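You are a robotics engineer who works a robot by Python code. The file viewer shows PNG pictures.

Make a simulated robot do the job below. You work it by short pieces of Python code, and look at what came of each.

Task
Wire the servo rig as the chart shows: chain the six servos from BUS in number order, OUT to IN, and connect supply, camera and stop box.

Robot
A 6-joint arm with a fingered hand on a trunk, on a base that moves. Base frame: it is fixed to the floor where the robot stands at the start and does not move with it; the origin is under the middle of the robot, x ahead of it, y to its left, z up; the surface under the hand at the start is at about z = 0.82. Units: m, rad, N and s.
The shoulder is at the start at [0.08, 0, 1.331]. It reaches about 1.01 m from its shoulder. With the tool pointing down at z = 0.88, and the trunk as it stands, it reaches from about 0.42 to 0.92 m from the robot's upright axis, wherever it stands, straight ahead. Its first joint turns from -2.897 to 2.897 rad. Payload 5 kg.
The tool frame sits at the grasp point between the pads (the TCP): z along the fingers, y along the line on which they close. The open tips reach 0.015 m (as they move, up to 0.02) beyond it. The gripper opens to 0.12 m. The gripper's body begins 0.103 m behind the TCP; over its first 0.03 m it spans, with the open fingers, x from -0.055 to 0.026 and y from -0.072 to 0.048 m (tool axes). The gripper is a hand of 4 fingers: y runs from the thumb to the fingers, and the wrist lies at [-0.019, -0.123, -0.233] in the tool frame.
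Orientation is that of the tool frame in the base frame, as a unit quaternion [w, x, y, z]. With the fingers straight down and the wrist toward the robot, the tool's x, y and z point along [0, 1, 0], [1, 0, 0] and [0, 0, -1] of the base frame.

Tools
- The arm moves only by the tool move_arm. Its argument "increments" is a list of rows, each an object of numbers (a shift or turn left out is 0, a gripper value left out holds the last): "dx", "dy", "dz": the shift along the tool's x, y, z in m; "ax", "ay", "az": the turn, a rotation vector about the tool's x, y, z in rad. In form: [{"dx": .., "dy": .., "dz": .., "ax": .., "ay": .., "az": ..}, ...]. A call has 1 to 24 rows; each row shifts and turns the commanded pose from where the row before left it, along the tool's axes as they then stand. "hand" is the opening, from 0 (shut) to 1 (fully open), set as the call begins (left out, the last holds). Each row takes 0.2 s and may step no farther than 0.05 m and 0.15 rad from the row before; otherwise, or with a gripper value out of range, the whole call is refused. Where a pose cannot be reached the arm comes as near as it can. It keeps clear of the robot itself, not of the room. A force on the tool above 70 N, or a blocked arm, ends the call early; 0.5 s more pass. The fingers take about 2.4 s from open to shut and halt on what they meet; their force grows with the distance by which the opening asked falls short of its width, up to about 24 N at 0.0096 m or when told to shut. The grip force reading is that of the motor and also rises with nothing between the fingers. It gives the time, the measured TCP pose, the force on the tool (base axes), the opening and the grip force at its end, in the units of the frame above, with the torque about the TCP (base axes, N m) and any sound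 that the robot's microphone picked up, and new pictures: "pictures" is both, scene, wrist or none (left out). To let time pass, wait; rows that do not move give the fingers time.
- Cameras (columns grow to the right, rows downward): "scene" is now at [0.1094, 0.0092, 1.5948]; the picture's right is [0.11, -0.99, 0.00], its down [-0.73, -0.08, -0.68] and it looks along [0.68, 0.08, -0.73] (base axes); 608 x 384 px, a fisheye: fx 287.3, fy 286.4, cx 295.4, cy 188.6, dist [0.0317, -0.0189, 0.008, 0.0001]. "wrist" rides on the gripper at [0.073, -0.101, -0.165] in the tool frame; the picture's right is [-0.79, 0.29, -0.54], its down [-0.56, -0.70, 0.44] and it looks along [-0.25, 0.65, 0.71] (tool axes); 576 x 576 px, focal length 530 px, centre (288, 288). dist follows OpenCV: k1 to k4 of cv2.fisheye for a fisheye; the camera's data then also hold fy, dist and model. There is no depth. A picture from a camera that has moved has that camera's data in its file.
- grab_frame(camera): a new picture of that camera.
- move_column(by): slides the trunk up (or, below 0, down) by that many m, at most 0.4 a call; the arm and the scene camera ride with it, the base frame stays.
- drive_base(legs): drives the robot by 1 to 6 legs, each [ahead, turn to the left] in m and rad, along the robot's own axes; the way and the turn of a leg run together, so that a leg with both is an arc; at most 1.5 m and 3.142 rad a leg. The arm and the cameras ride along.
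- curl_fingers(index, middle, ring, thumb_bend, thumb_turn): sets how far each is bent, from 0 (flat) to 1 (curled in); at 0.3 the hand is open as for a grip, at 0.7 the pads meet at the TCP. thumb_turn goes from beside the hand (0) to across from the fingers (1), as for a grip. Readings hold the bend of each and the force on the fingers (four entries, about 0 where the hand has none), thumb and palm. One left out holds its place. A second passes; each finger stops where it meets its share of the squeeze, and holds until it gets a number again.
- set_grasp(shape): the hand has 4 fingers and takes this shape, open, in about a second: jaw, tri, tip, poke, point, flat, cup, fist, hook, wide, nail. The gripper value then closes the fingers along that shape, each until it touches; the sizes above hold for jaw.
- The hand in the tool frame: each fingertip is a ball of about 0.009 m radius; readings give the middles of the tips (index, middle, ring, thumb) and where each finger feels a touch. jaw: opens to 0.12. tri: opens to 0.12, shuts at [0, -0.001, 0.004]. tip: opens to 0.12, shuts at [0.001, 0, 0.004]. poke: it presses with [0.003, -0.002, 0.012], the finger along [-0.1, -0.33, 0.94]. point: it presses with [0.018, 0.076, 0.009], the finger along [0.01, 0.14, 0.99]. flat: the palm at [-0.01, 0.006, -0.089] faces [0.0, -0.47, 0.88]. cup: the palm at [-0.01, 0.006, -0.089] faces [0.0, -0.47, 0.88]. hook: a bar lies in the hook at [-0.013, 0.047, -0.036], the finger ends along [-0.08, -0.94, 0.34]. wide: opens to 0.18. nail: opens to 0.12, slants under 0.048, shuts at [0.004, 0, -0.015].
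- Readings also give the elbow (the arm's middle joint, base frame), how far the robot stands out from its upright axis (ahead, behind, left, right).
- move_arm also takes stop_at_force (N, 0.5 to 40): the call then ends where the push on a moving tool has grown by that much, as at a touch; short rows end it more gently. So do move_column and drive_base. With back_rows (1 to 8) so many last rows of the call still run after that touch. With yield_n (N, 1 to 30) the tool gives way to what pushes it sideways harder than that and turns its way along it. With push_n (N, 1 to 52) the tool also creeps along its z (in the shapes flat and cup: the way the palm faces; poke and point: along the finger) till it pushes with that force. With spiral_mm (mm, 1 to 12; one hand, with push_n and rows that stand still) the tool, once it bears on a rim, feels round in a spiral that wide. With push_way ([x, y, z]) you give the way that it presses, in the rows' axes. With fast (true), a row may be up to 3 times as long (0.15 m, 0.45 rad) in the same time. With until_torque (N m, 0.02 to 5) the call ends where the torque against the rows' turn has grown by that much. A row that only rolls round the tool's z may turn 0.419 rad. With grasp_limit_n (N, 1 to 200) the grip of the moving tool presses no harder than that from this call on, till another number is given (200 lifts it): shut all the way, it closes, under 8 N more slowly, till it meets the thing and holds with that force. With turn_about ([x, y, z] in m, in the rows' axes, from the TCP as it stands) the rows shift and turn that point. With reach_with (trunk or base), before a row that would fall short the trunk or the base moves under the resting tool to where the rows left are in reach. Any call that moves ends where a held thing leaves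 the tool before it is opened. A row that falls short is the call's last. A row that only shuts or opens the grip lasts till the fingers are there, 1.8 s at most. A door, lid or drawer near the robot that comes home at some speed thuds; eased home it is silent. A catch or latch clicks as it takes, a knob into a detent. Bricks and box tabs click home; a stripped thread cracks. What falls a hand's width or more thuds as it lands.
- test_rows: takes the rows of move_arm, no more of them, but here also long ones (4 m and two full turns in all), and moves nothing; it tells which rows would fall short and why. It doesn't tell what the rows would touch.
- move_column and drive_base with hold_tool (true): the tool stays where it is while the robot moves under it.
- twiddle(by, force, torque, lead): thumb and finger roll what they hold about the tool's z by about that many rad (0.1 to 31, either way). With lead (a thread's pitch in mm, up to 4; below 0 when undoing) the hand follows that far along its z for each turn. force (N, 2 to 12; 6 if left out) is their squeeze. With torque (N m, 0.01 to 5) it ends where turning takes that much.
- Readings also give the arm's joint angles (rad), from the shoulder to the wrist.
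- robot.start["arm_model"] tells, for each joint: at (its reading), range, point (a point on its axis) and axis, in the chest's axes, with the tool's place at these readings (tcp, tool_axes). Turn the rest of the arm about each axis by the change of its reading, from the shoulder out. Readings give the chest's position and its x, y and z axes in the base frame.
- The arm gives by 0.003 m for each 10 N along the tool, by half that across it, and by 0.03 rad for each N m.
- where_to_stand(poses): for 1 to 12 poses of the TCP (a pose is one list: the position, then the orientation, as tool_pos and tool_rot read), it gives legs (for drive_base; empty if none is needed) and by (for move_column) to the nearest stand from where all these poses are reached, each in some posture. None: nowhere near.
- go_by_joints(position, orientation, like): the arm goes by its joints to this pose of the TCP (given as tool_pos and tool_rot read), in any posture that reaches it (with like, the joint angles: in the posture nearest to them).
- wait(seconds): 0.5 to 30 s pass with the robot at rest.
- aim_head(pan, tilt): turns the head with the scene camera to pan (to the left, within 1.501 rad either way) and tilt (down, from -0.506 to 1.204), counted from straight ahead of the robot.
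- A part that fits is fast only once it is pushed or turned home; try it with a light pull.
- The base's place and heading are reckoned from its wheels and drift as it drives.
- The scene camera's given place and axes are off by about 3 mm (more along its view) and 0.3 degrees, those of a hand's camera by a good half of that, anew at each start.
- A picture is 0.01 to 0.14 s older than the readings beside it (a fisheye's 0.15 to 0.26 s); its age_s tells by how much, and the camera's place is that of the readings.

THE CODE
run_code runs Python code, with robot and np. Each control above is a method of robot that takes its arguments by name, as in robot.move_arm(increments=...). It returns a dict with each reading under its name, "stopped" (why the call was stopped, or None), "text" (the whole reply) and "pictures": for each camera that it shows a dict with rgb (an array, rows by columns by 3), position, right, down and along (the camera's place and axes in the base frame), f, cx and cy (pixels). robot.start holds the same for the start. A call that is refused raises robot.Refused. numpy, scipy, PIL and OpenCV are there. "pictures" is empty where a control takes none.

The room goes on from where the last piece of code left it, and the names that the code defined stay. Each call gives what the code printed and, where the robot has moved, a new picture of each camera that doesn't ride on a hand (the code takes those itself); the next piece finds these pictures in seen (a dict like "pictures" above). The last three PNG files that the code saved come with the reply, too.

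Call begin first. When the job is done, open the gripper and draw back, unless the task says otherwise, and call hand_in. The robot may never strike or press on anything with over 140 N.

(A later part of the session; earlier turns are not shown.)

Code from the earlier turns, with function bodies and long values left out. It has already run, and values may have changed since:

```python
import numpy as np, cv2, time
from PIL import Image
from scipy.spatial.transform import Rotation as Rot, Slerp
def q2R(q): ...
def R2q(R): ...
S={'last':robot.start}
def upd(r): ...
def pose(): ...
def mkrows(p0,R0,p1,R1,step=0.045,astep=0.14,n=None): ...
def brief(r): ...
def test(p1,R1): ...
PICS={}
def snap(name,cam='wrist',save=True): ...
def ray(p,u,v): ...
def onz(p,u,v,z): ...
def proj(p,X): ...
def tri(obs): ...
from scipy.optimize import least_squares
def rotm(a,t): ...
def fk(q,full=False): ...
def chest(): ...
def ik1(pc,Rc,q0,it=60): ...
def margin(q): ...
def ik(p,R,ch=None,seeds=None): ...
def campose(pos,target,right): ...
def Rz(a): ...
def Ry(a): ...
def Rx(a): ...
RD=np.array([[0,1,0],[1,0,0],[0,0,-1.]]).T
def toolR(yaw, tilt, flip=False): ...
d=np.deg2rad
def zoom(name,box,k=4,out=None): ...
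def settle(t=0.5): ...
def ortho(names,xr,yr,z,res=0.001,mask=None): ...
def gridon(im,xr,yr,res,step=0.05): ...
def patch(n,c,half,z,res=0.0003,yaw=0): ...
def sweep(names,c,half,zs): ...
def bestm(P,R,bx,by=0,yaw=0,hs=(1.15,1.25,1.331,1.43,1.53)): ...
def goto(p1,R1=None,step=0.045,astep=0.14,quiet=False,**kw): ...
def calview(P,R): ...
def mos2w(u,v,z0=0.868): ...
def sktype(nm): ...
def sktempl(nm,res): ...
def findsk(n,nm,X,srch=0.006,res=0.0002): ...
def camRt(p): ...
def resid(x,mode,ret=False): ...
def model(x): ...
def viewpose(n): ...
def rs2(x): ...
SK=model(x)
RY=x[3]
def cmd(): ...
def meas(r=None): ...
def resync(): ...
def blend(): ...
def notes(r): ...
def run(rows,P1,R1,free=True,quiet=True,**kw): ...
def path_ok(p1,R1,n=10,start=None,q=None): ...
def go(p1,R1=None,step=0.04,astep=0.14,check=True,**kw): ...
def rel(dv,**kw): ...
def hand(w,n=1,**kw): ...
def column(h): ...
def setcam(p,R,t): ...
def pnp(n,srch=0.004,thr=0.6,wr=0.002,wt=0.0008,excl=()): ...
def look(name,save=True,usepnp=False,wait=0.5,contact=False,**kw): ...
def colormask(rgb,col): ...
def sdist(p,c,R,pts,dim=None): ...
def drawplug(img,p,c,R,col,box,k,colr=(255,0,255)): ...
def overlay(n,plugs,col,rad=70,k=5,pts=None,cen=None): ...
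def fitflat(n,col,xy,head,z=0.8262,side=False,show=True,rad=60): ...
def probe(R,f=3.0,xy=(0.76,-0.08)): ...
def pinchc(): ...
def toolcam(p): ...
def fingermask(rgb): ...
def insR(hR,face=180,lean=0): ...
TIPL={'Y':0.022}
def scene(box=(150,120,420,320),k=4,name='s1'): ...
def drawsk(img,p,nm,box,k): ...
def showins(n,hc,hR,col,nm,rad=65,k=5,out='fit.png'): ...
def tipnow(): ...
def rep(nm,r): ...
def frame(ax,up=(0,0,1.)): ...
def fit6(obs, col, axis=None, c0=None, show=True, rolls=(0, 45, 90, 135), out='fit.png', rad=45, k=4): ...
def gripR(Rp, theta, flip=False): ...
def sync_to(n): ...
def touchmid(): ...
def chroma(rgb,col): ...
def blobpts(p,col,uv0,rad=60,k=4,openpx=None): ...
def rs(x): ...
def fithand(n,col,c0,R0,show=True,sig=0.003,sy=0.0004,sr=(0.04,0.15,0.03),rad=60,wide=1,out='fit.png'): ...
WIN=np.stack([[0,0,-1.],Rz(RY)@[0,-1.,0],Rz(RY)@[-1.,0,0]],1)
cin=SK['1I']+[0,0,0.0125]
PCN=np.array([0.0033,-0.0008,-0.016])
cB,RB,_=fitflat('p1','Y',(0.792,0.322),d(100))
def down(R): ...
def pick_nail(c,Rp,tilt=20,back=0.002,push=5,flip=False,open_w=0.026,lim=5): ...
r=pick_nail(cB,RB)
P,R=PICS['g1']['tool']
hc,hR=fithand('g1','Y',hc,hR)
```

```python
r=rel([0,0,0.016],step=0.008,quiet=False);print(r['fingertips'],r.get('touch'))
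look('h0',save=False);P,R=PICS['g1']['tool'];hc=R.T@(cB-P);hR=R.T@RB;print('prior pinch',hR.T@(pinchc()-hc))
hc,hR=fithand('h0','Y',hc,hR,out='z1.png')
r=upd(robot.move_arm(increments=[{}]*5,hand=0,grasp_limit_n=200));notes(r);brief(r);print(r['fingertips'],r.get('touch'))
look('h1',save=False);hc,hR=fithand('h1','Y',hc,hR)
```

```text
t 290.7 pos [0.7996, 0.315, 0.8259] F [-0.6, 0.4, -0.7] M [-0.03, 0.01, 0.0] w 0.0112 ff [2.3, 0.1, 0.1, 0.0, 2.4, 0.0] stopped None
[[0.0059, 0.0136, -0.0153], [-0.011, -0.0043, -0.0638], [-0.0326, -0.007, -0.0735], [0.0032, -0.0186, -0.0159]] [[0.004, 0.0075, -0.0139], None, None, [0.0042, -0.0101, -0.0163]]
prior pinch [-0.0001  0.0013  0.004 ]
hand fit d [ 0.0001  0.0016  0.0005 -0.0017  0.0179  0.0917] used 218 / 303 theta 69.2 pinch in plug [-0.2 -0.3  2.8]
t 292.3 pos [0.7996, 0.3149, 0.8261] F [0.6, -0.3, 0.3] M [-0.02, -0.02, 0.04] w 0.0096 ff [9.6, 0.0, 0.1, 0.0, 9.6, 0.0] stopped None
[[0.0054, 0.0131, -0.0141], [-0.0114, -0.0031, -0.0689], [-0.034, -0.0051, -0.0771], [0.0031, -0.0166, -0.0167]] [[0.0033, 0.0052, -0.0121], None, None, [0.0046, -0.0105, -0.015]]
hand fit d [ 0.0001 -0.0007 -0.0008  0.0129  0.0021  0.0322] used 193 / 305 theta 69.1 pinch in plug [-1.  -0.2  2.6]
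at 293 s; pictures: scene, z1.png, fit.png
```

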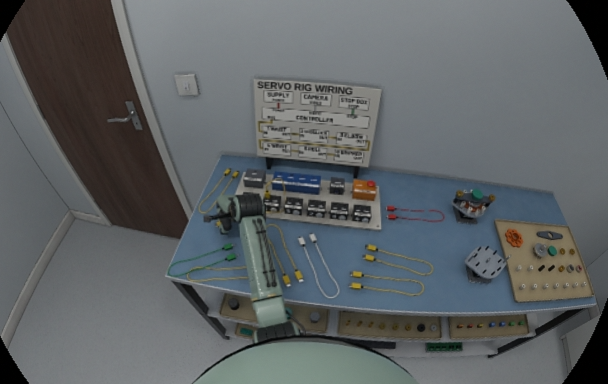

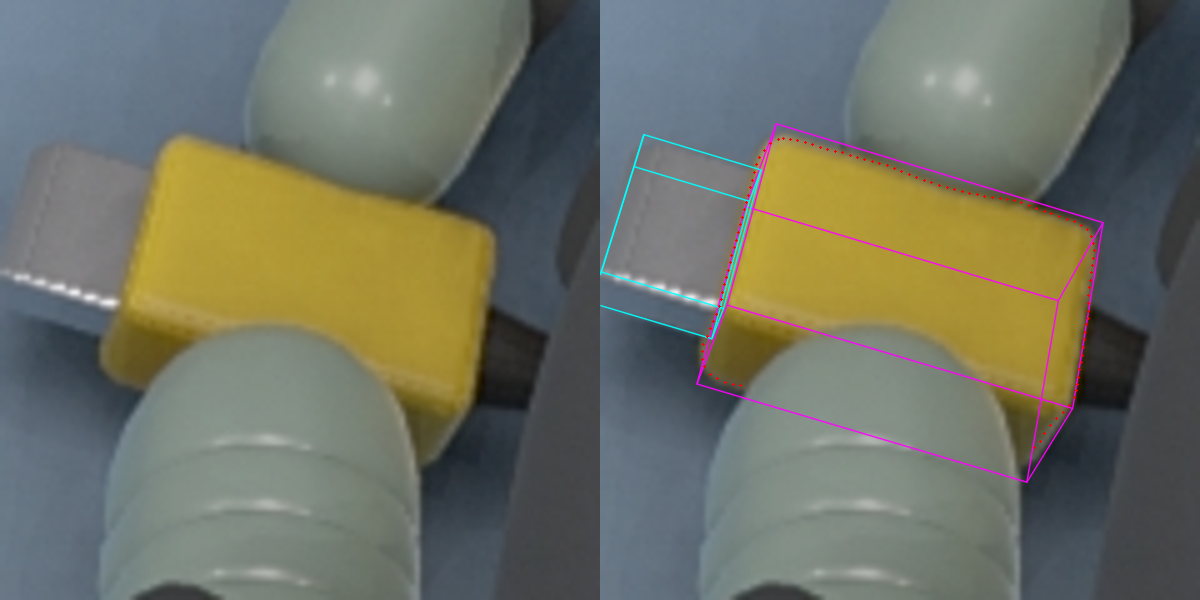

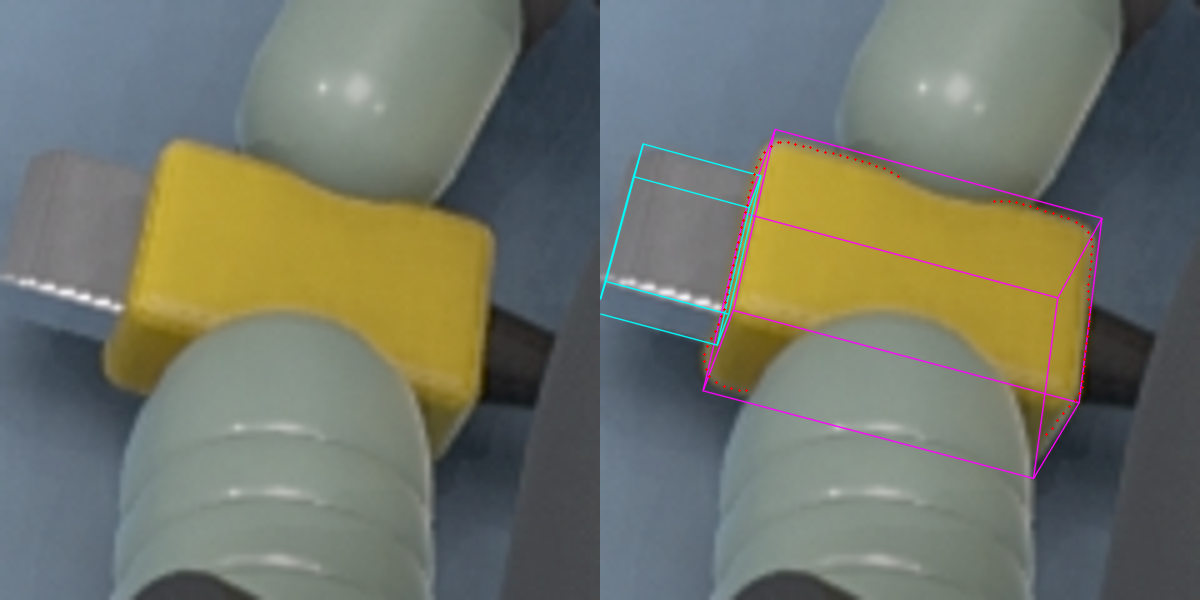

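```python
def pinch_to(G,R=None,**kw):
    R=cmd()[1] if R is None else R
    return go(np.array(G)-R@S['pc'],R,**kw)
S['pc']=pinchc()
Rp=toolR(RY,d(35),True)
pinch_to([0.79,0.29,0.92],step=0.025)
pinch_to([0.80,0.18,1.05],toolR(d(-30),d(10),True),step=0.025,astep=0.1)
look('v1')
pinch_to([0.84,0.17,1.17],step=0.025,quiet=False)
look('v2');scene(box=(150,70,420,300))
```

```text
Traceback (most recent call last):
  File "code43", line 10, in <module>
    pinch_to([0.84,0.17,1.17],step=0.025,quiet=False)
    ~~~~~~~~^^^^^^^^^^^^^^^^^^^^^^^^^^^^^^^^^^^^^^^^^
  File "code43", line 4, in pinch_to
    return go(np.array(G)-R@S['pc'],R,**kw)
  File "code18", line 42, in go
    if not ok: raise RuntimeError('path fails at %.2f %s'%(m,q))
               ^^^^^^^^^^^^^^^^^^^^^^^^^^^^^^^^^^^^^^^^^^^^^^^^^
RuntimeError: path fails at 0.40 [-0.1649  0.7011  0.      1.9038  0.4334 -2.0071 -0.64  ]
at 298 s; pictures: scene, v1.png
```

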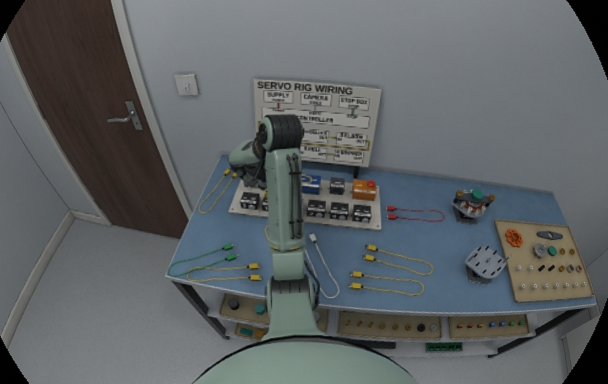

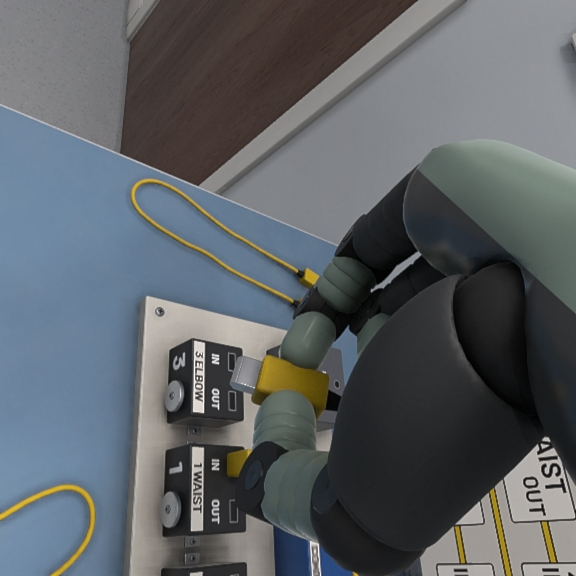

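```python
pinch_to([0.86,0.40,1.02],toolR(d(-30),d(25),True),step=0.025,quiet=False)
look('v2');scene(box=(150,90,420,300))
```

```text
t 300.2 pos [0.8701, 0.3968, 1.0068] F [0.6, 0.0, -0.2] M [0.01, 0.0, -0.05] w 0.0081 ff [15.1, 0.0, 0.1, 0.0, 15.1, 0.0] stopped None
at 301 s; pictures: scene, v2.png, s1.png
```

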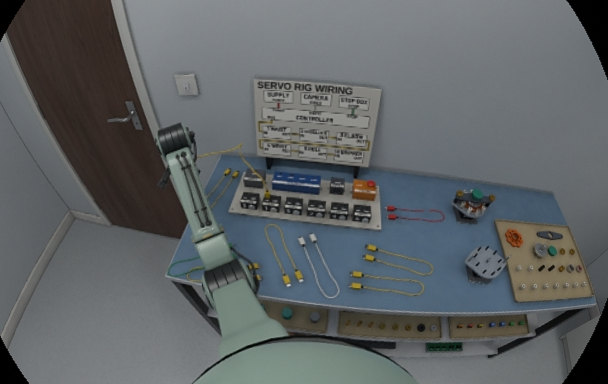

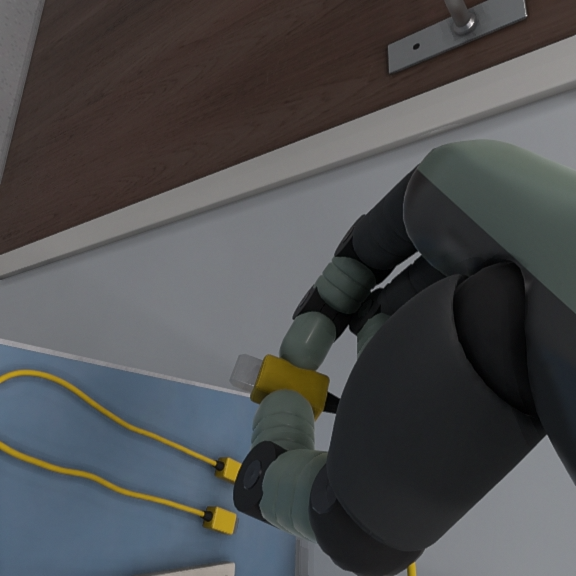

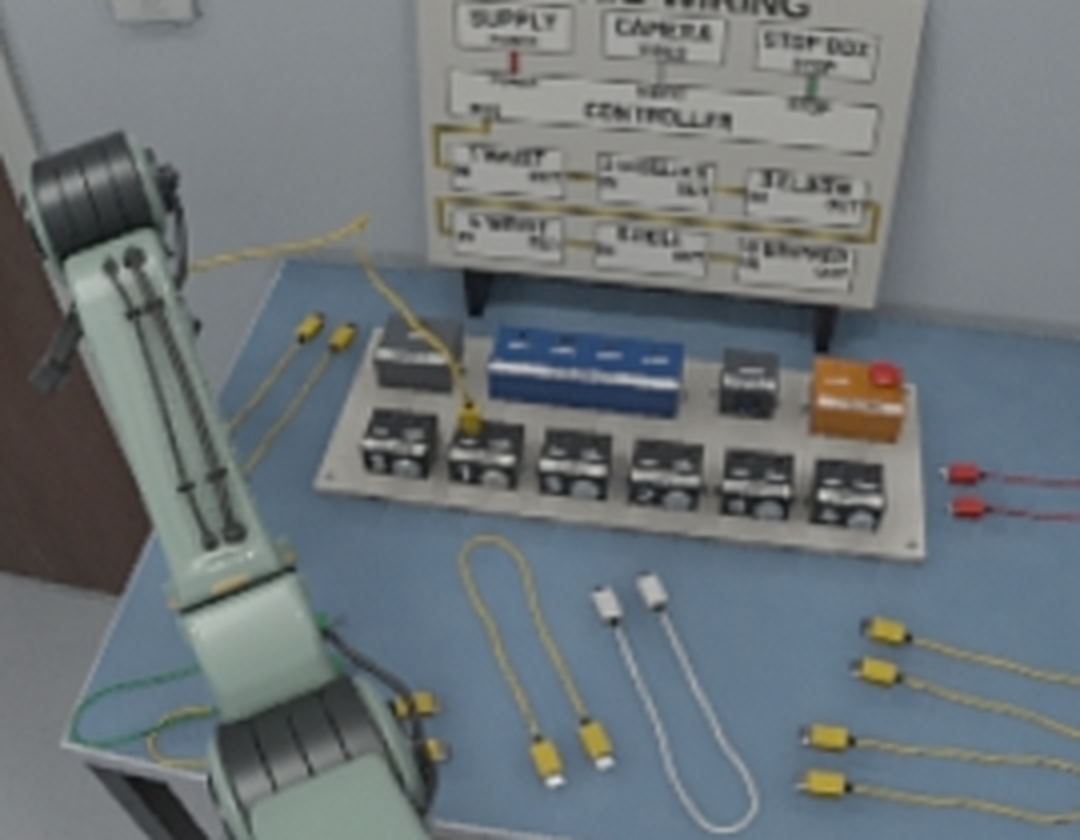

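```python
print(S['last']['fingertips'],S['last'].get('touch'))
hc,hR=fithand('v2','Y',hc,hR,out='z1.png',sr=(0.1,0.15,0.05));tipt=hc+hR[:,0]*TIPL['Y']
# rig geometry from an earlier picture: back edge of servo tops
for uv in [(462,291),(925,610)]:
    X=onz(PICS['c2'],0,0,0.8662)
im,ok=patch('c3',SK['3O']+[-0.012,0.0,0],0.04,0.8662,0.0002,RY)
cv2.line(im,(200,0),(200,400),(255,0,0),1);cv2.line(im,(0,140),(400,140),(255,0,0),1)
Image.fromarray(im).resize((800,800)).save('z2.png')
```

```text
[[0.005, 0.0134, -0.0143], [-0.0108, -0.0037, -0.0687], [-0.0331, -0.0044, -0.0774], [0.0034, -0.0178, -0.016]] [[0.0032, 0.0062, -0.0132], None, None, [0.003, -0.0098, -0.0143]]
hand fit d [ 0.0003  0.0003 -0.      0.1514 -0.0964 -0.0566] used 188 / 297 theta 74.3 pinch in plug [-1.   0.1  2.7]
at 301 s; pictures: z1.png, z2.png
```

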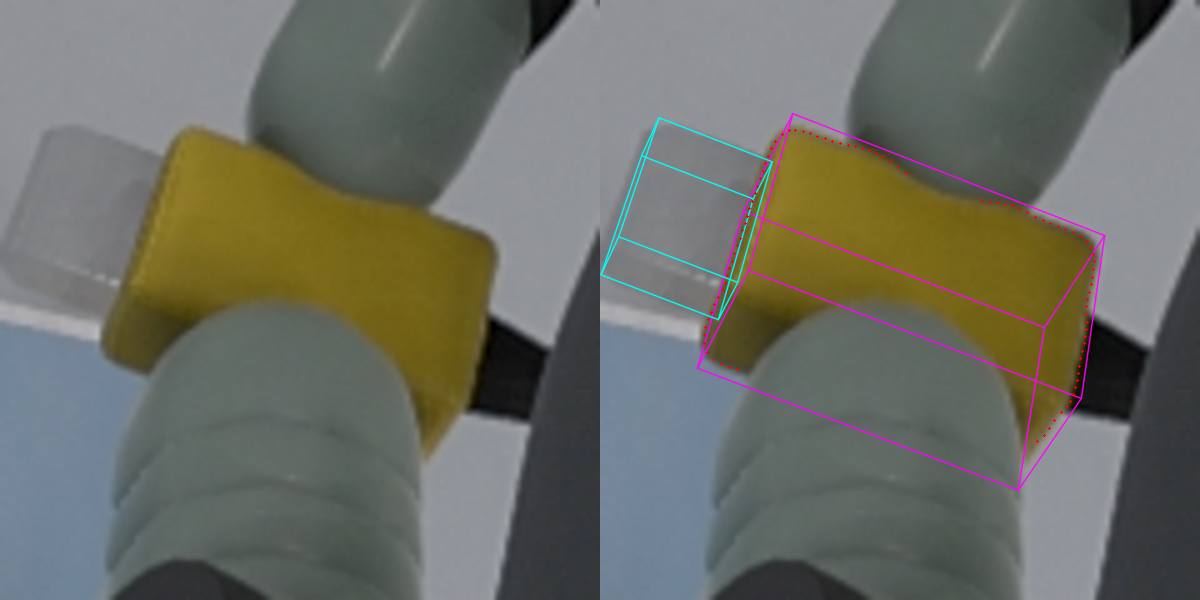

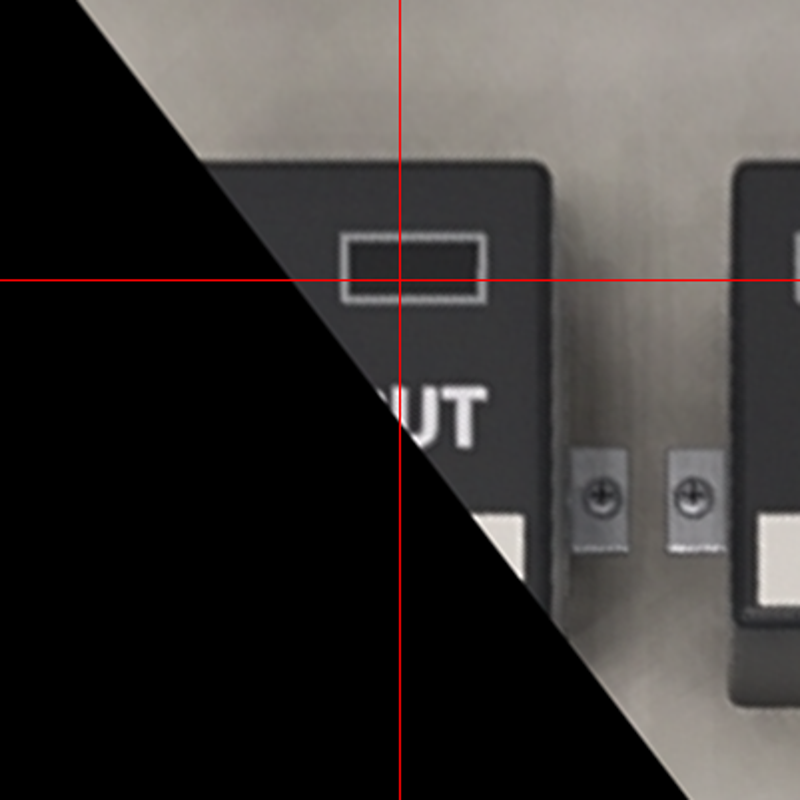

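```python
def rig(base,dv): return base+Rz(RY)@np.array(dv,float)
def pmid():
    r=S['last'];t=r.get('touch');ft=np.array(r['fingertips']);mid=(ft[0]+ft[3])/2
    if t and t[0] and t[3]: mid=0.35*mid+0.65*(np.array(t[0])+np.array(t[3]))/2
    return mid
S['pc']=np.array([0.0036,-0.0018,-0.0145])
W3=rig(SK['3I'],[0.011,-0.010,0])
pinch_to(rig(W3,[0.02,0.03,0.07]),toolR(RY,d(55),True),step=0.025,astep=0.1)
pinch_to(rig(W3,[0.018,0,0.03]),step=0.02)
look('h1',usepnp=True);hc,hR=fithand('h1','Y',hc,hR,out='z1.png',sr=(0.1,0.15,0.05));sync_to('h1')
scene(box=(150,90,420,300))
```

```text
pnp ['3O'] 0.0 [-0.     -0.0001  0.0001  0.0001 -0.0003 -0.0002]
hand fit d [-0.      0.0003  0.0002  0.1072  0.0149 -0.0156] used 193 / 298 theta 73.2 pinch in plug [-1.  -0.1  2.2]
at 305 s; pictures: scene, h1.png, z1.png, s1.png
```

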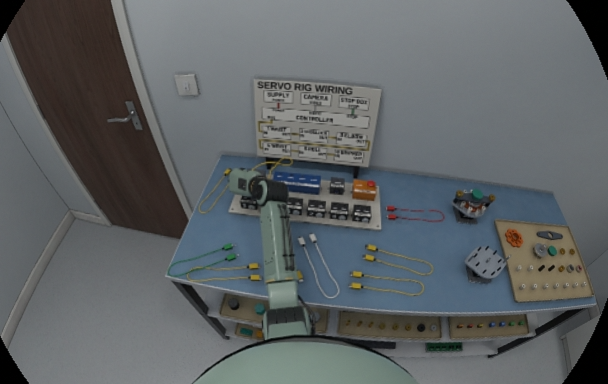

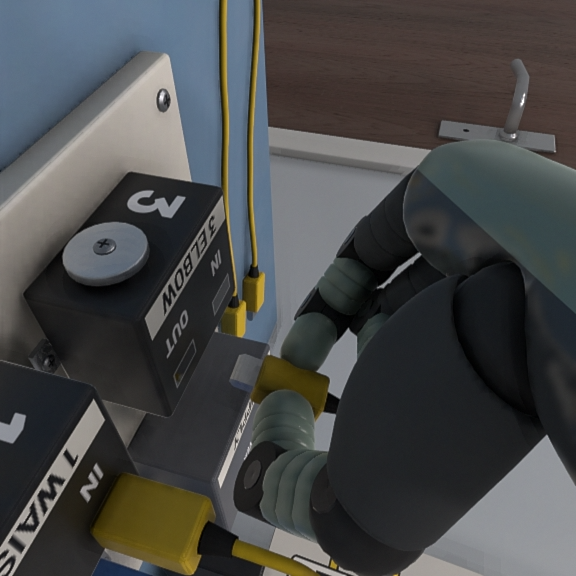

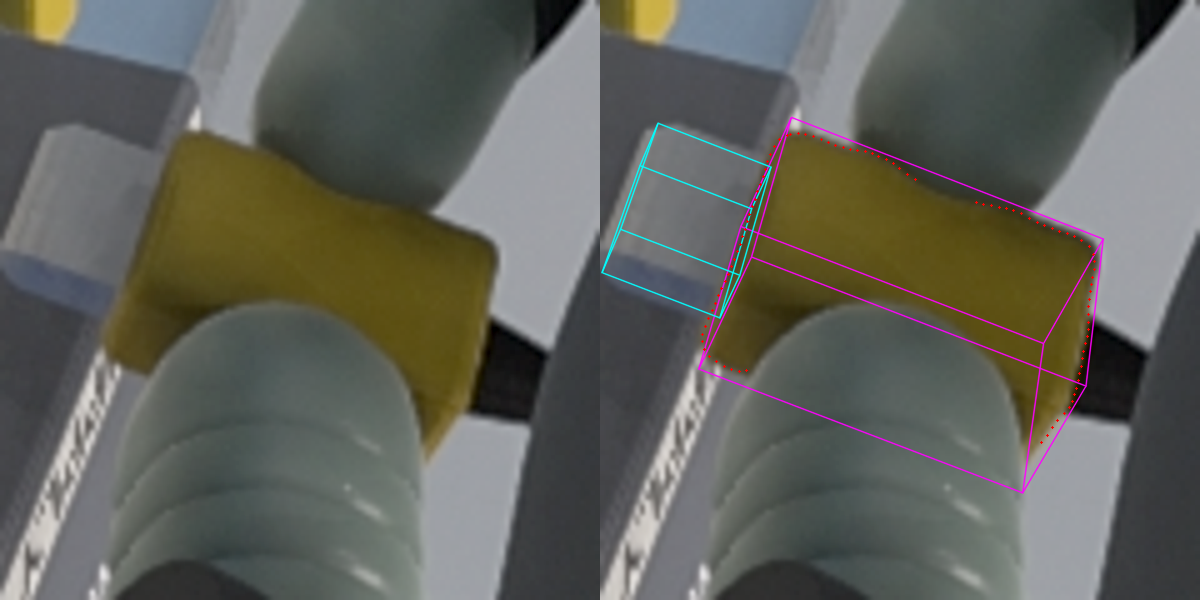

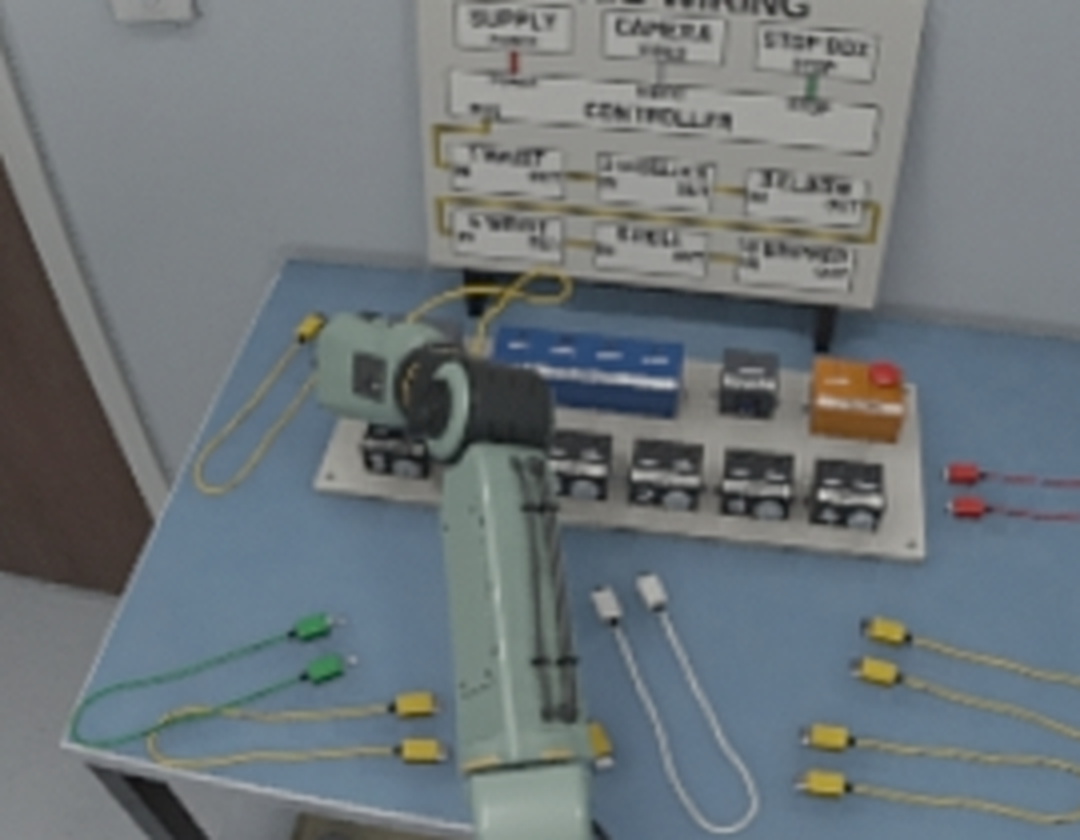

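```python
def fithand(n,col,c0,R0,show=True,sy=0.0004,sroll=0.015,syaw=0.04,rad=60,wide=1,out='fit.png',axis=None):
    q=toolcam(PICS[n]);PICS['_h']=q
    pts,cen=blobpts(q,col,proj(q,c0)[0],rad=rad,openpx=9)
    r=q['r'];t=r.get('touch');ft=np.array(r['fingertips']);mid=(ft[0]+ft[3])/2
    if t and t[0] and t[3] and abs(t[0][1]-t[3][1])<0.019: mid=0.35*mid+0.65*(np.array(t[0])+np.array(t[3]))/2
    ax=S['pax'] if axis is None else axis;ax=ax/np.linalg.norm(ax);oth=3-wide
    def ps(x): return c0+R0@x[:3],R0@Rot.from_rotvec(x[3:]).as_matrix()
    def rs(x,use):
        cc,Rr=ps(x);e=sdist(q,cc,Rr,pts)/0.3
        e=np.where(e<0,-np.sqrt(np.log1p(e**2))*use,np.sqrt(np.log1p(e**2)+0.1*np.abs(e)))
        return np.r_[e*0.3,x[:3]/0.004,x[3:]/0.4,(mid-cc)@Rr[:,wide]/sy,ax@Rr[:,oth]/sroll,ax@Rr[:,0]/syaw]
    x=np.zeros(6);x[wide]=(mid-c0)@R0[:,wide]
    for thr in (8,4,2,1.0):
        use=(sdist(q,*ps(x),pts)>-thr).astype(float)
        s_=least_squares(rs,x,args=(use,),x_scale=[1e-3]*3+[0.03]*3);x=s_.x
    cc,RR_=ps(x);print('hand fit used',int(use.sum()),'/',len(use),'theta',round(np.rad2deg(np.arctan2(RR_[0,0],RR_[2,0])),1),'roll,yaw',round(ax@RR_[:,oth],3),round(ax@RR_[:,0],3),'pinch in plug',np.round(RR_.T@(mid-cc)*1e3,1))
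    if show: Image.fromarray(overlay('_h',[(cc,RR_)],col,pts=pts[use>0],rad=60,k=4)).save(out)
    return cc,RR_
S['pax']=np.array([0.06,1,0.03])
hR=gripR(np.eye(3),d(73)).T
hc,hR=fithand('h1','Y',hc,hR,out='z1.png')
W3=rig(SK['3I'],[0.011,0.002,0])
pinch_to(rig(W3,[0.016,0,0.03]));pinch_to(rig(W3,[0.016,0,0.016]),step=0.005,quiet=False)
for dx in (0.010,0.007,0.004,0.001):
    r=pinch_to(rig(W3,[dx,0,0.016]),step=0.001,free=False);r=settle();print(dx,r['mean force'],r['finger forces'],r['gripper_width'])
look('h2',usepnp=True,save=False);hc,hR=fithand('h2','Y',hc,hR)
```

```text
hand fit used 192 / 298 theta 74.0 roll,yaw 0.001 0.018 pinch in plug [-0.8 -0.   3.4]
t 306.4 pos [0.9527, 0.2497, 0.8771] F [-0.5, 0.0, -0.9] M [-0.01, -0.02, 0.01] w 0.0088 ff [9.9, 0.0, 0.1, 0.0, 9.9, 0.0] stopped None
0.01 [-0.08, -0.15, 0.07] [9.9, 0.0, 0.0, 0.0, 9.9, 0.1] 0.0087
0.007 [0.3, -0.11, -0.49] [9.9, 0.0, 0.0, 0.1, 9.8, 0.0] 0.0087
0.004 [0.7, -0.05, -0.15] [9.3, 0.0, 0.1, 0.1, 9.4, 0.0] 0.0086
0.001 [2.06, 0.38, 0.64] [9.2, 0.0, 0.1, 0.0, 9.4, 0.0] 0.0086
pnp: none
hand fit used 193 / 310 theta 68.0 roll,yaw 0.002 -0.092 pinch in plug [-0.4 -0.2  3.3]
at 314 s; pictures: scene, z1.png, fit.png
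```

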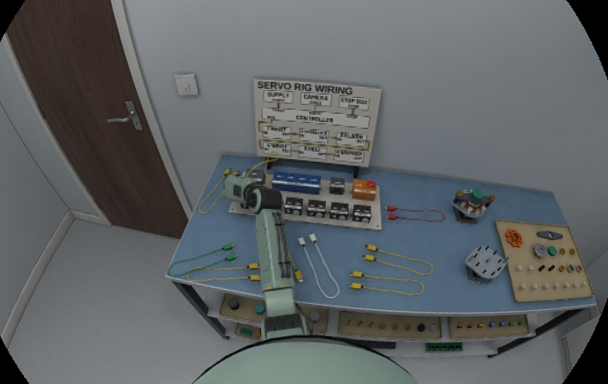

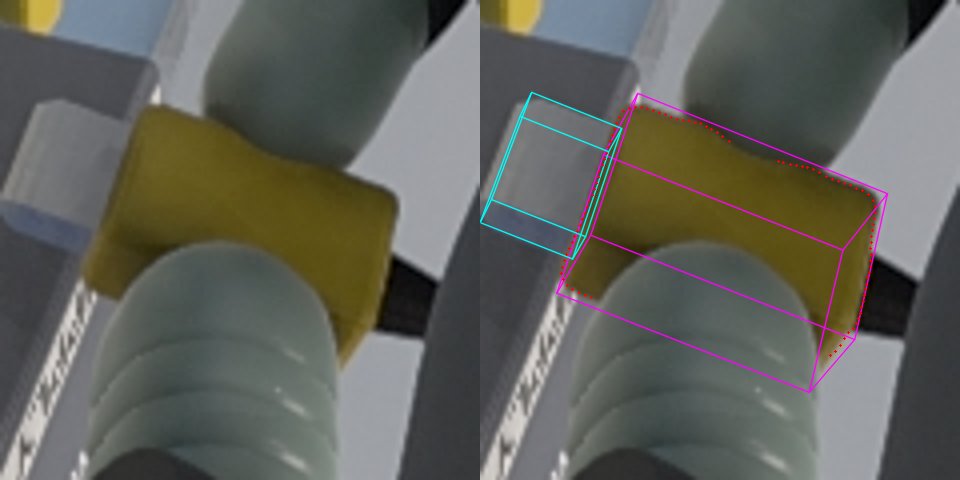

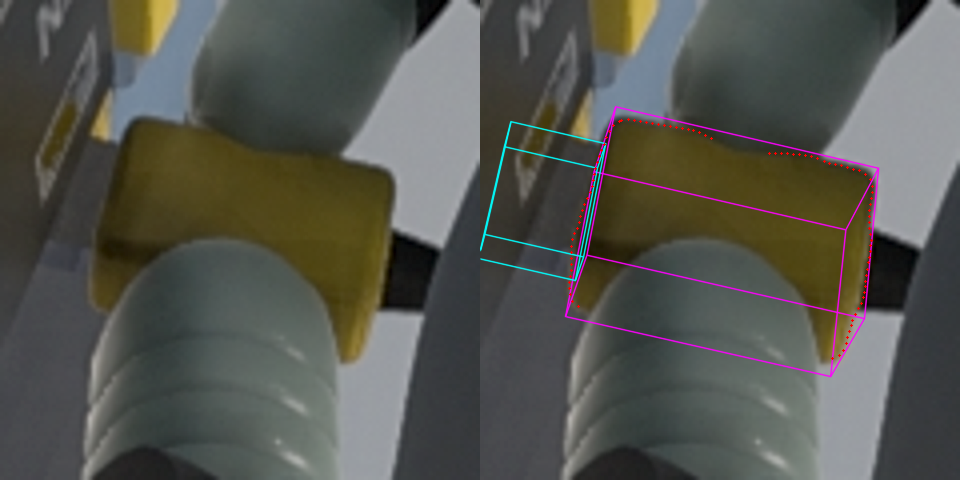

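```python
for t in (50,45,40,35,30):
    r=pinch_to(rig(W3,[0.0,0,0.016]),toolR(RY,d(t),True),astep=0.03,free=False);r=settle();print(t,r['mean force'],r['finger forces'],r['gripper_width'],r.get('touch'))
pinch_to(rig(W3,[0.006,0,0.016]),step=0.003);pinch_to(rig(W3,[0.008,0,0.05]),step=0.01)
look('h3',usepnp=True);S['pax']=np.array([0.06,1,0.03])
hR=gripR(np.eye(3),d(38)).T;hc=pmid()-hR@np.array([-0.0008,0,0.0034]);hc,hR=fithand('h3','Y',hc,hR)
```

```text
50 [3.37, 0.0, 0.21] [19.7, 0.0, 0.0, 0.0, 19.6, 0.0] 0.0084 [[0.0033, 0.0059, -0.0123], None, None, [0.0035, -0.0097, -0.012]]
t 316.8 pos [0.936, 0.2508, 0.8741] F [3.9, -1.0, -0.3] M [0.01, 0.0, -0.01] w 0.0083 ff [19.5, 0.1, 0.1, 0.0, 19.1, 0.0] stopped None
45 [4.28, 0.36, -0.62] [19.7, 0.0, 0.0, 0.0, 19.1, 0.0] 0.0083 [[0.0049, 0.0057, -0.0135], None, None, [0.0036, -0.01, -0.0135]]
t 318.2 pos [0.9352, 0.2497, 0.8736] F [4.4, -0.5, -1.2] M [-0.02, -0.05, 0.01] w 0.0083 ff [19.7, 0.0, 0.1, 0.0, 20.0, 0.1] stopped None
40 [4.8, -0.99, -0.44] [19.5, 0.1, 0.0, 0.1, 20.1, 0.0] 0.0083 [[0.0055, 0.0066, -0.0124], None, None, [0.0028, -0.0095, -0.0129]]
t 319.7 pos [0.9344, 0.2502, 0.8712] F [5.5, -0.7, 0.0] M [-0.02, -0.08, -0.03] w 0.0083 ff [19.4, 0.0, 0.0, 0.0, 20.1, 0.0] stopped None
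35 [4.56, -0.71, -0.8] [20.1, 0.0, 0.0, 0.1, 21.0, 0.0] 0.008 [[0.0048, 0.0054, -0.0137], None, None, [0.0023, -0.0104, -0.013]]
t 321.2 pos [0.9337, 0.2502, 0.8719] F [5.7, -0.6, -1.0] M [0.04, -0.04, 0.0] w 0.0077 ff [20.7, 0.0, 0.0, 0.1, 20.8, 0.0] stopped None
30 [5.62, -0.04, -0.92] [20.9, 0.1, 0.0, 0.1, 20.7, 0.0] 0.0077 [[0.0038, 0.0058, -0.0134], None, None, [0.0031, -0.0102, -0.0126]]
pnp ['3I', '3O'] 0.08 [ 0.0004  0.     -0.0004  0.0002  0.0001  0.0003]
hand fit used 162 / 305 theta 50.9 roll,yaw 0.002 0.057 pinch in plug [-0.4 -0.2  3.9]
at 324 s; pictures: scene, h3.png, fit.png
```

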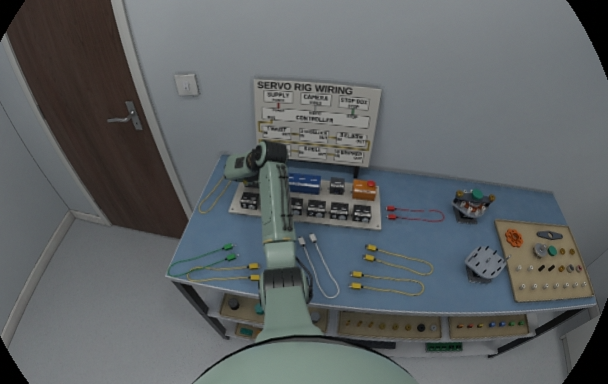

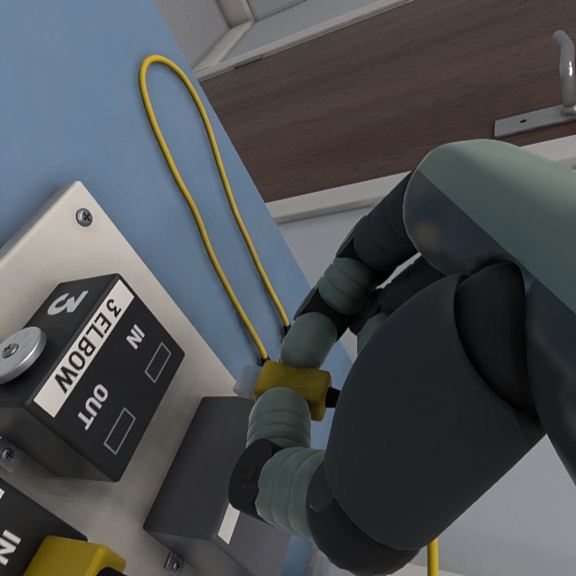

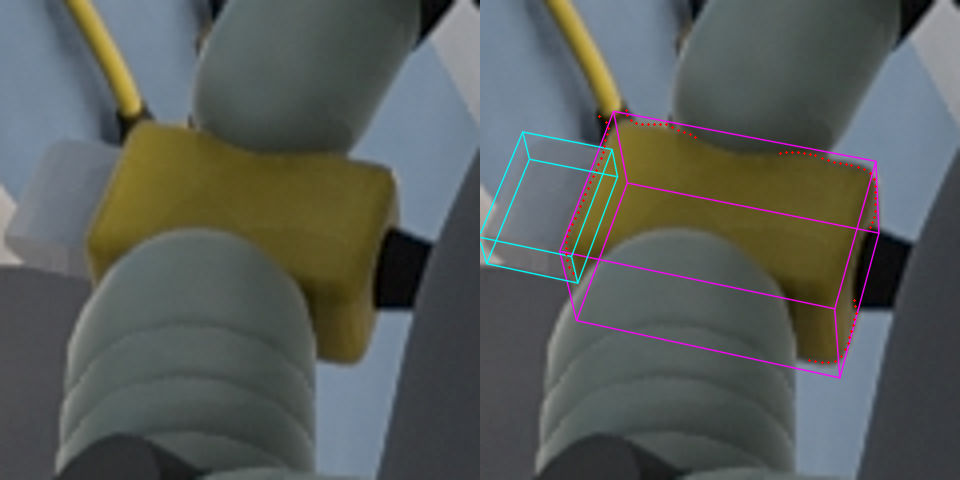

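```python
def hover(nm,col,hc,hR,face=180,h=0.006,pre=0.03,wide=1,name='i1'):
    Ri=insR(hR,face);tipt=hc+hR[:,0]*TIPL[col]
    go(SK[nm]+[0,0,pre]-Ri@tipt,Ri,step=0.02,astep=0.1)
    go(SK[nm]+[0,0,h]-Ri@tipt,Ri,step=0.01)
    look(name,usepnp=True);hc,hR=fithand(name,col,hc,hR,show=False,wide=wide);showins(name,hc,hR,col,nm);sync_to(name)
    return hc,hR
Ri=insR(hR);tipt=hc+hR[:,0]*TIPL['Y']
go(np.array([0.97,0.24,0.95])-Ri@tipt,Ri,step=0.02)
go(np.array([1.0,0.13,0.95])-Ri@tipt,Ri,step=0.02)
hc,hR=hover('BUS','Y',hc,hR);scene(box=(150,90,420,300))
```

```text
pnp ['5I', 'SP'] 0.03 [-0.     -0.0001 -0.0009 -0.     -0.0003 -0.0002]
hand fit used 152 / 300 theta 48.5 roll,yaw 0.002 0.032 pinch in plug [-0.9 -0.2  4.7]
tip-socket (rig frame, mm) [ 2.49 -0.32  6.4 ] axis [ 0.042 -0.025 -0.999] wide [-0.001 -1.     0.023]
at 330 s; pictures: scene, i1.png, fit.png, s1.png
```

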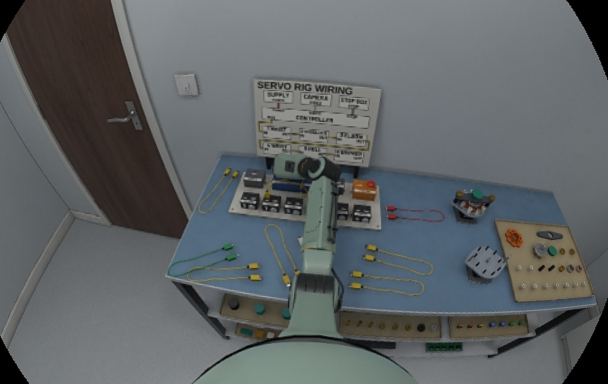

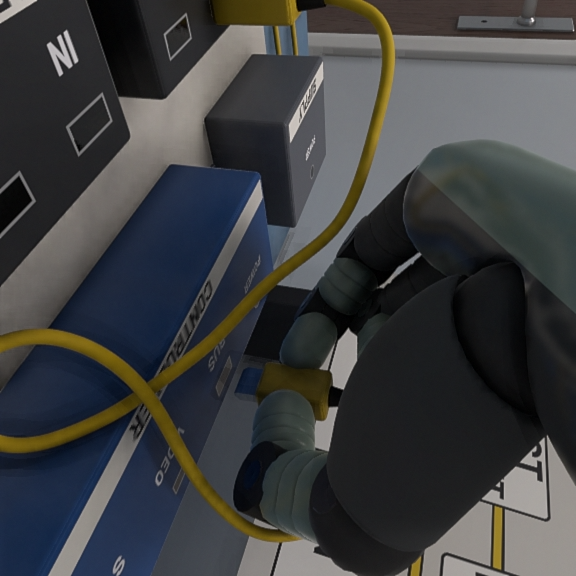

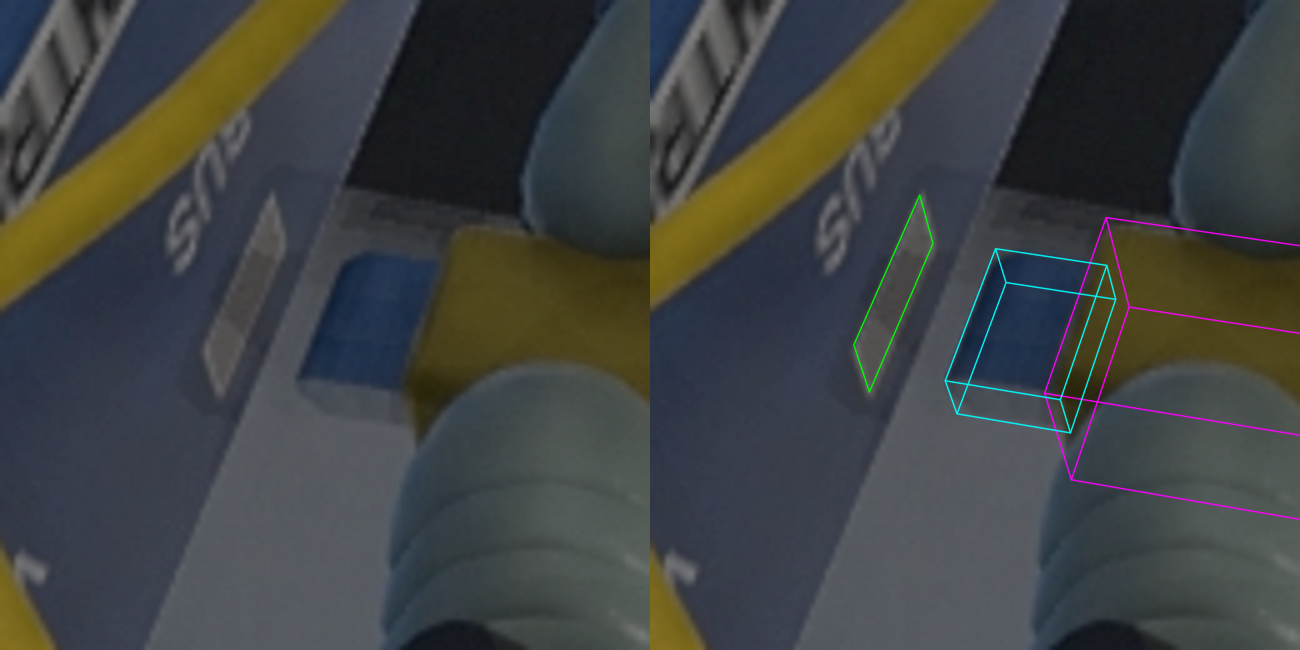

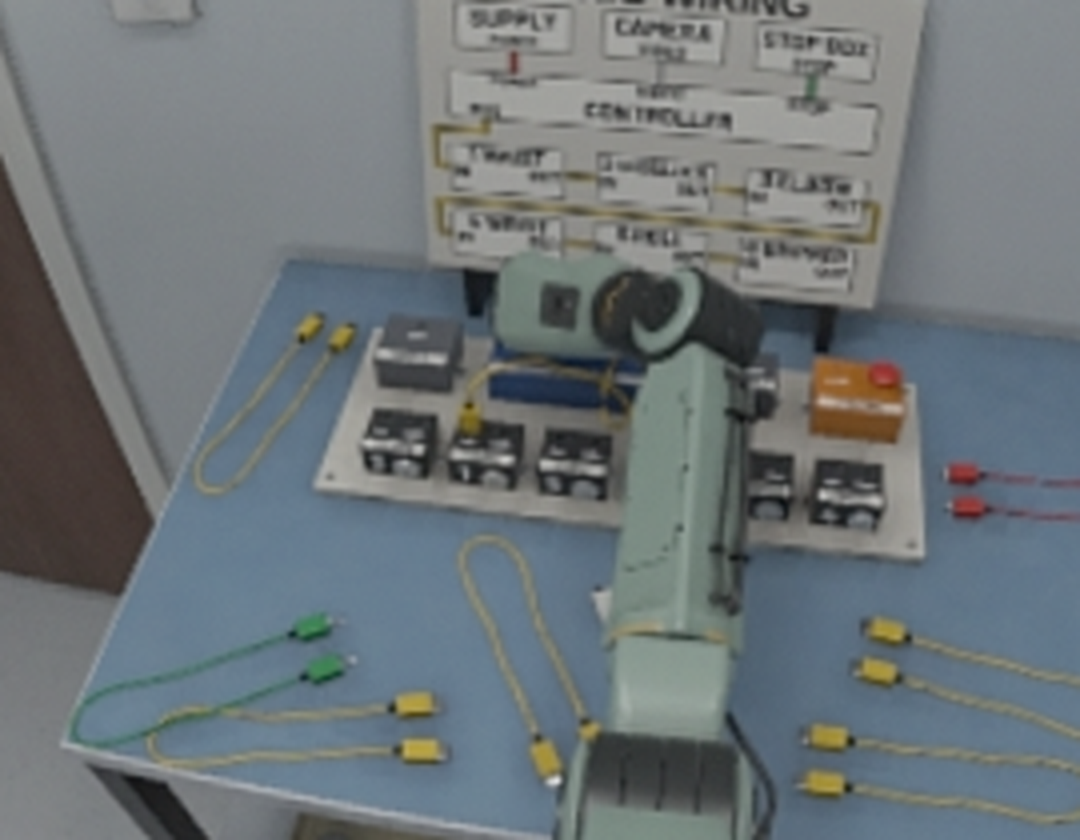

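```python
def heard(r): return [l for l in r['text'].split('\n') if l.startswith('heard')]
def enter(nm,col,hc,hR,bias=(0.0005,0.0004),depth=0.004,f=3,level=None):
    global tipt
    tipt=hc+hR[:,0]*TIPL[col];Ri=cmd()[1] if level is None else insR(hR,level)
    go(rig(SK[nm],[*bias,0.003])-Ri@tipt,Ri,free=False)
    r=go(rig(SK[nm],[*bias,-depth-0.002])-Ri@tipt,Ri,step=0.0005,stop_at_force=f);rep(nm,r)
    return r
def pushin(nm,fmax=12,n=20,step=0.001,lat=True,stopdepth=None,after=3):
    snapk=None;log=[]
    for k in range(n):
        p0,R0=cmd();dv=np.array([0,0,-step])
        if lat and k>0:
            F=np.array(r['mean force'][:2]);dv[:2]=np.clip(np.sign(F)*np.maximum(np.abs(F)-0.7,0)*0.0003,-0.0005,0.0005)
        r=upd(robot.move_arm(increments=mkrows(p0,R0,p0+dv,R0)+[{}]*3));S['cmd']=(p0+dv,R0)
        z=(tipnow()-SK[nm])[2];F=r['mean force'];log.append('%.1f:(%.1f %.1f %.1f)%s'%(z*1e3,*F,' '.join(heard(r))))
        if heard(r) and snapk is None: snapk=k
        if r['stopped'] or F[2]>fmax or r['finger forces'][0]<1: break
        if snapk is not None and k>=snapk+after: break
        if stopdepth and z<-stopdepth: break
    print(' | '.join(log));print('ff',r['finger forces'],'stopped',r['stopped'],'snap',snapk is not None)
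    return snapk is not None
r=enter('BUS','Y',hc,hR)
look('i2',contact=True,usepnp=True,save=False);h2=fithand('i2','Y',hc,hR,show=False);showins('i2',*h2,'Y','BUS');
```

```text
t 334.5 pos [1.0214, 0.1047, 0.8843] F [0.4, 0.4, 0.8] M [0.0, 0.02, -0.02] w 0.0085 ff [20.5, 0.0, 0.0, 0.1, 20.6, 0.0] stopped stopped in row 17: the force on the tool changed by as much as was asked; the commanded pose now lies on the row's line, as far along as the tool got
tip [-1.6  0.1 -3.7] F [0.4, 0.4, 0.8] None ff [20.5, 0.0, 0.0, 0.1, 20.6, 0.0] w 0.0085 stop True
pnp ['1O', '5I', 'SP'] 0.07 [ 0.0005  0.0003  0.001   0.0006 -0.0003 -0.    ]
hand fit used 156 / 296 theta 45.7 roll,yaw -0.002 -0.047 pinch in plug [-0.  -0.   4.9]
tip-socket (rig frame, mm) [ 1.17  0.06 -2.34] axis [ 0.084 -0.104 -0.991] wide [-0.003 -0.995  0.1  ]
at 335 s; pictures: scene, fit.png
```

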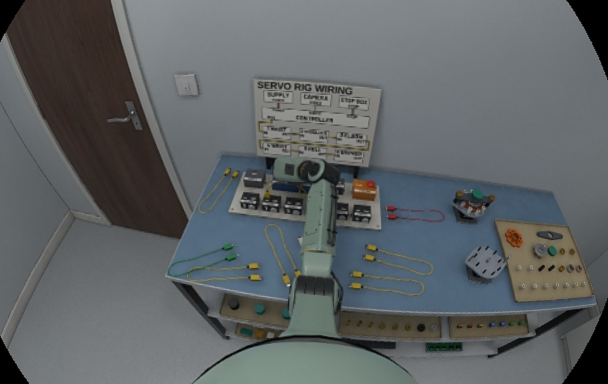

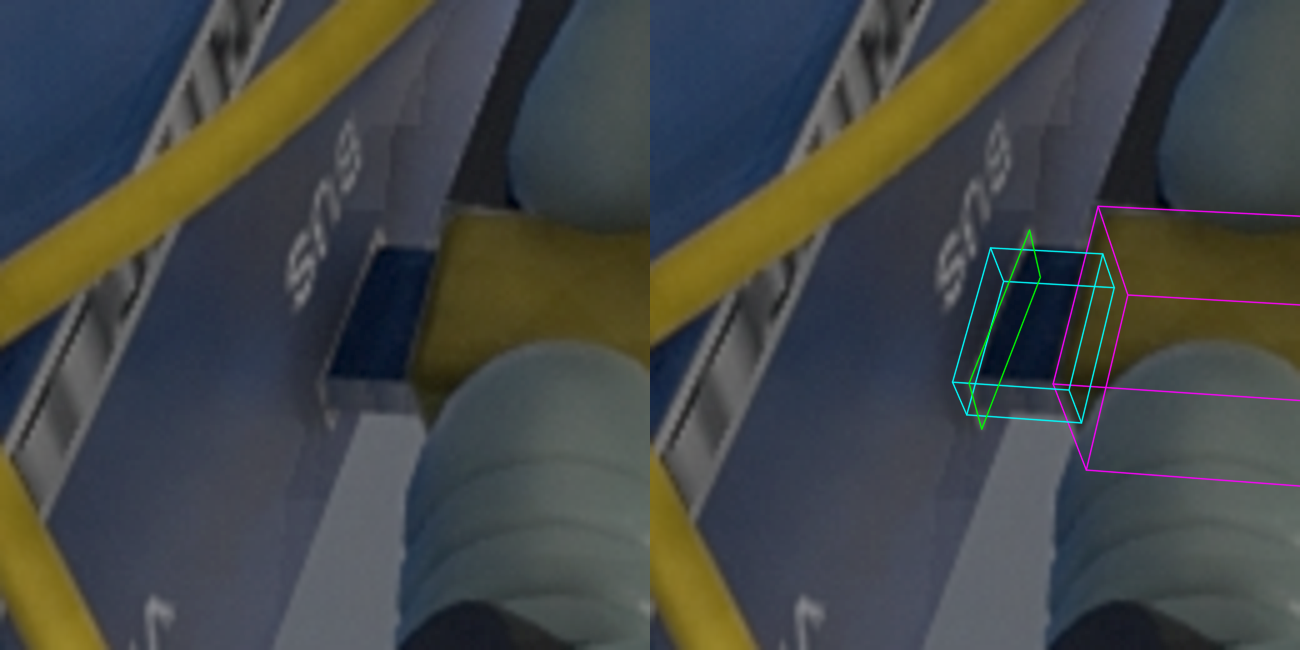

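```python
sync_to('i2');hc,hR=h2;tipt=hc+hR[:,0]*TIPL['Y']
rel(Rz(RY)@[0.0012,-0.0017,0],free=False)
ok=pushin('BUS')
look('i3',contact=True,usepnp=True,save=False);h2=fithand('i3','Y',hc,hR,show=False);showins('i3',*h2,'Y','BUS');
```

```text
-2.7:(-1.5 1.0 1.8) | -3.0:(-0.7 1.1 3.8) | -3.3:(-1.6 2.3 5.1) | -2.9:(-0.7 1.5 5.0) | -3.4:(-1.1 2.4 5.7) | -4.9:(-1.1 2.0 7.0) | -5.3:(-1.7 1.3 7.4) | -4.1:(-1.1 0.8 8.8) | -5.4:(-1.0 1.3 8.4) | -6.9:(-0.9 1.2 8.3) | -6.9:(-0.8 0.9 8.8) | -7.0:(-0.8 -0.1 9.4) | -7.4:(-1.2 -0.7 11.9) | -8.4:(-1.3 -0.7 12.2)
ff [22.7, 0.0, 0.0, 0.1, 25.2, 0.0] stopped None snap False
pnp ['1O', '5I', '5O', 'SP'] 0.08 [ 0.0011  0.0005  0.0014 -0.0002  0.      0.0005]
hand fit used 146 / 279 theta 44.9 roll,yaw -0.002 -0.043 pinch in plug [0.3 0.1 4. ]
tip-socket (rig frame, mm) [ 2.81  0.71 -6.6 ] axis [ 0.106 -0.101 -0.989] wide [-0.006 -0.995  0.096]
at 349 s; pictures: scene, fit.png
```

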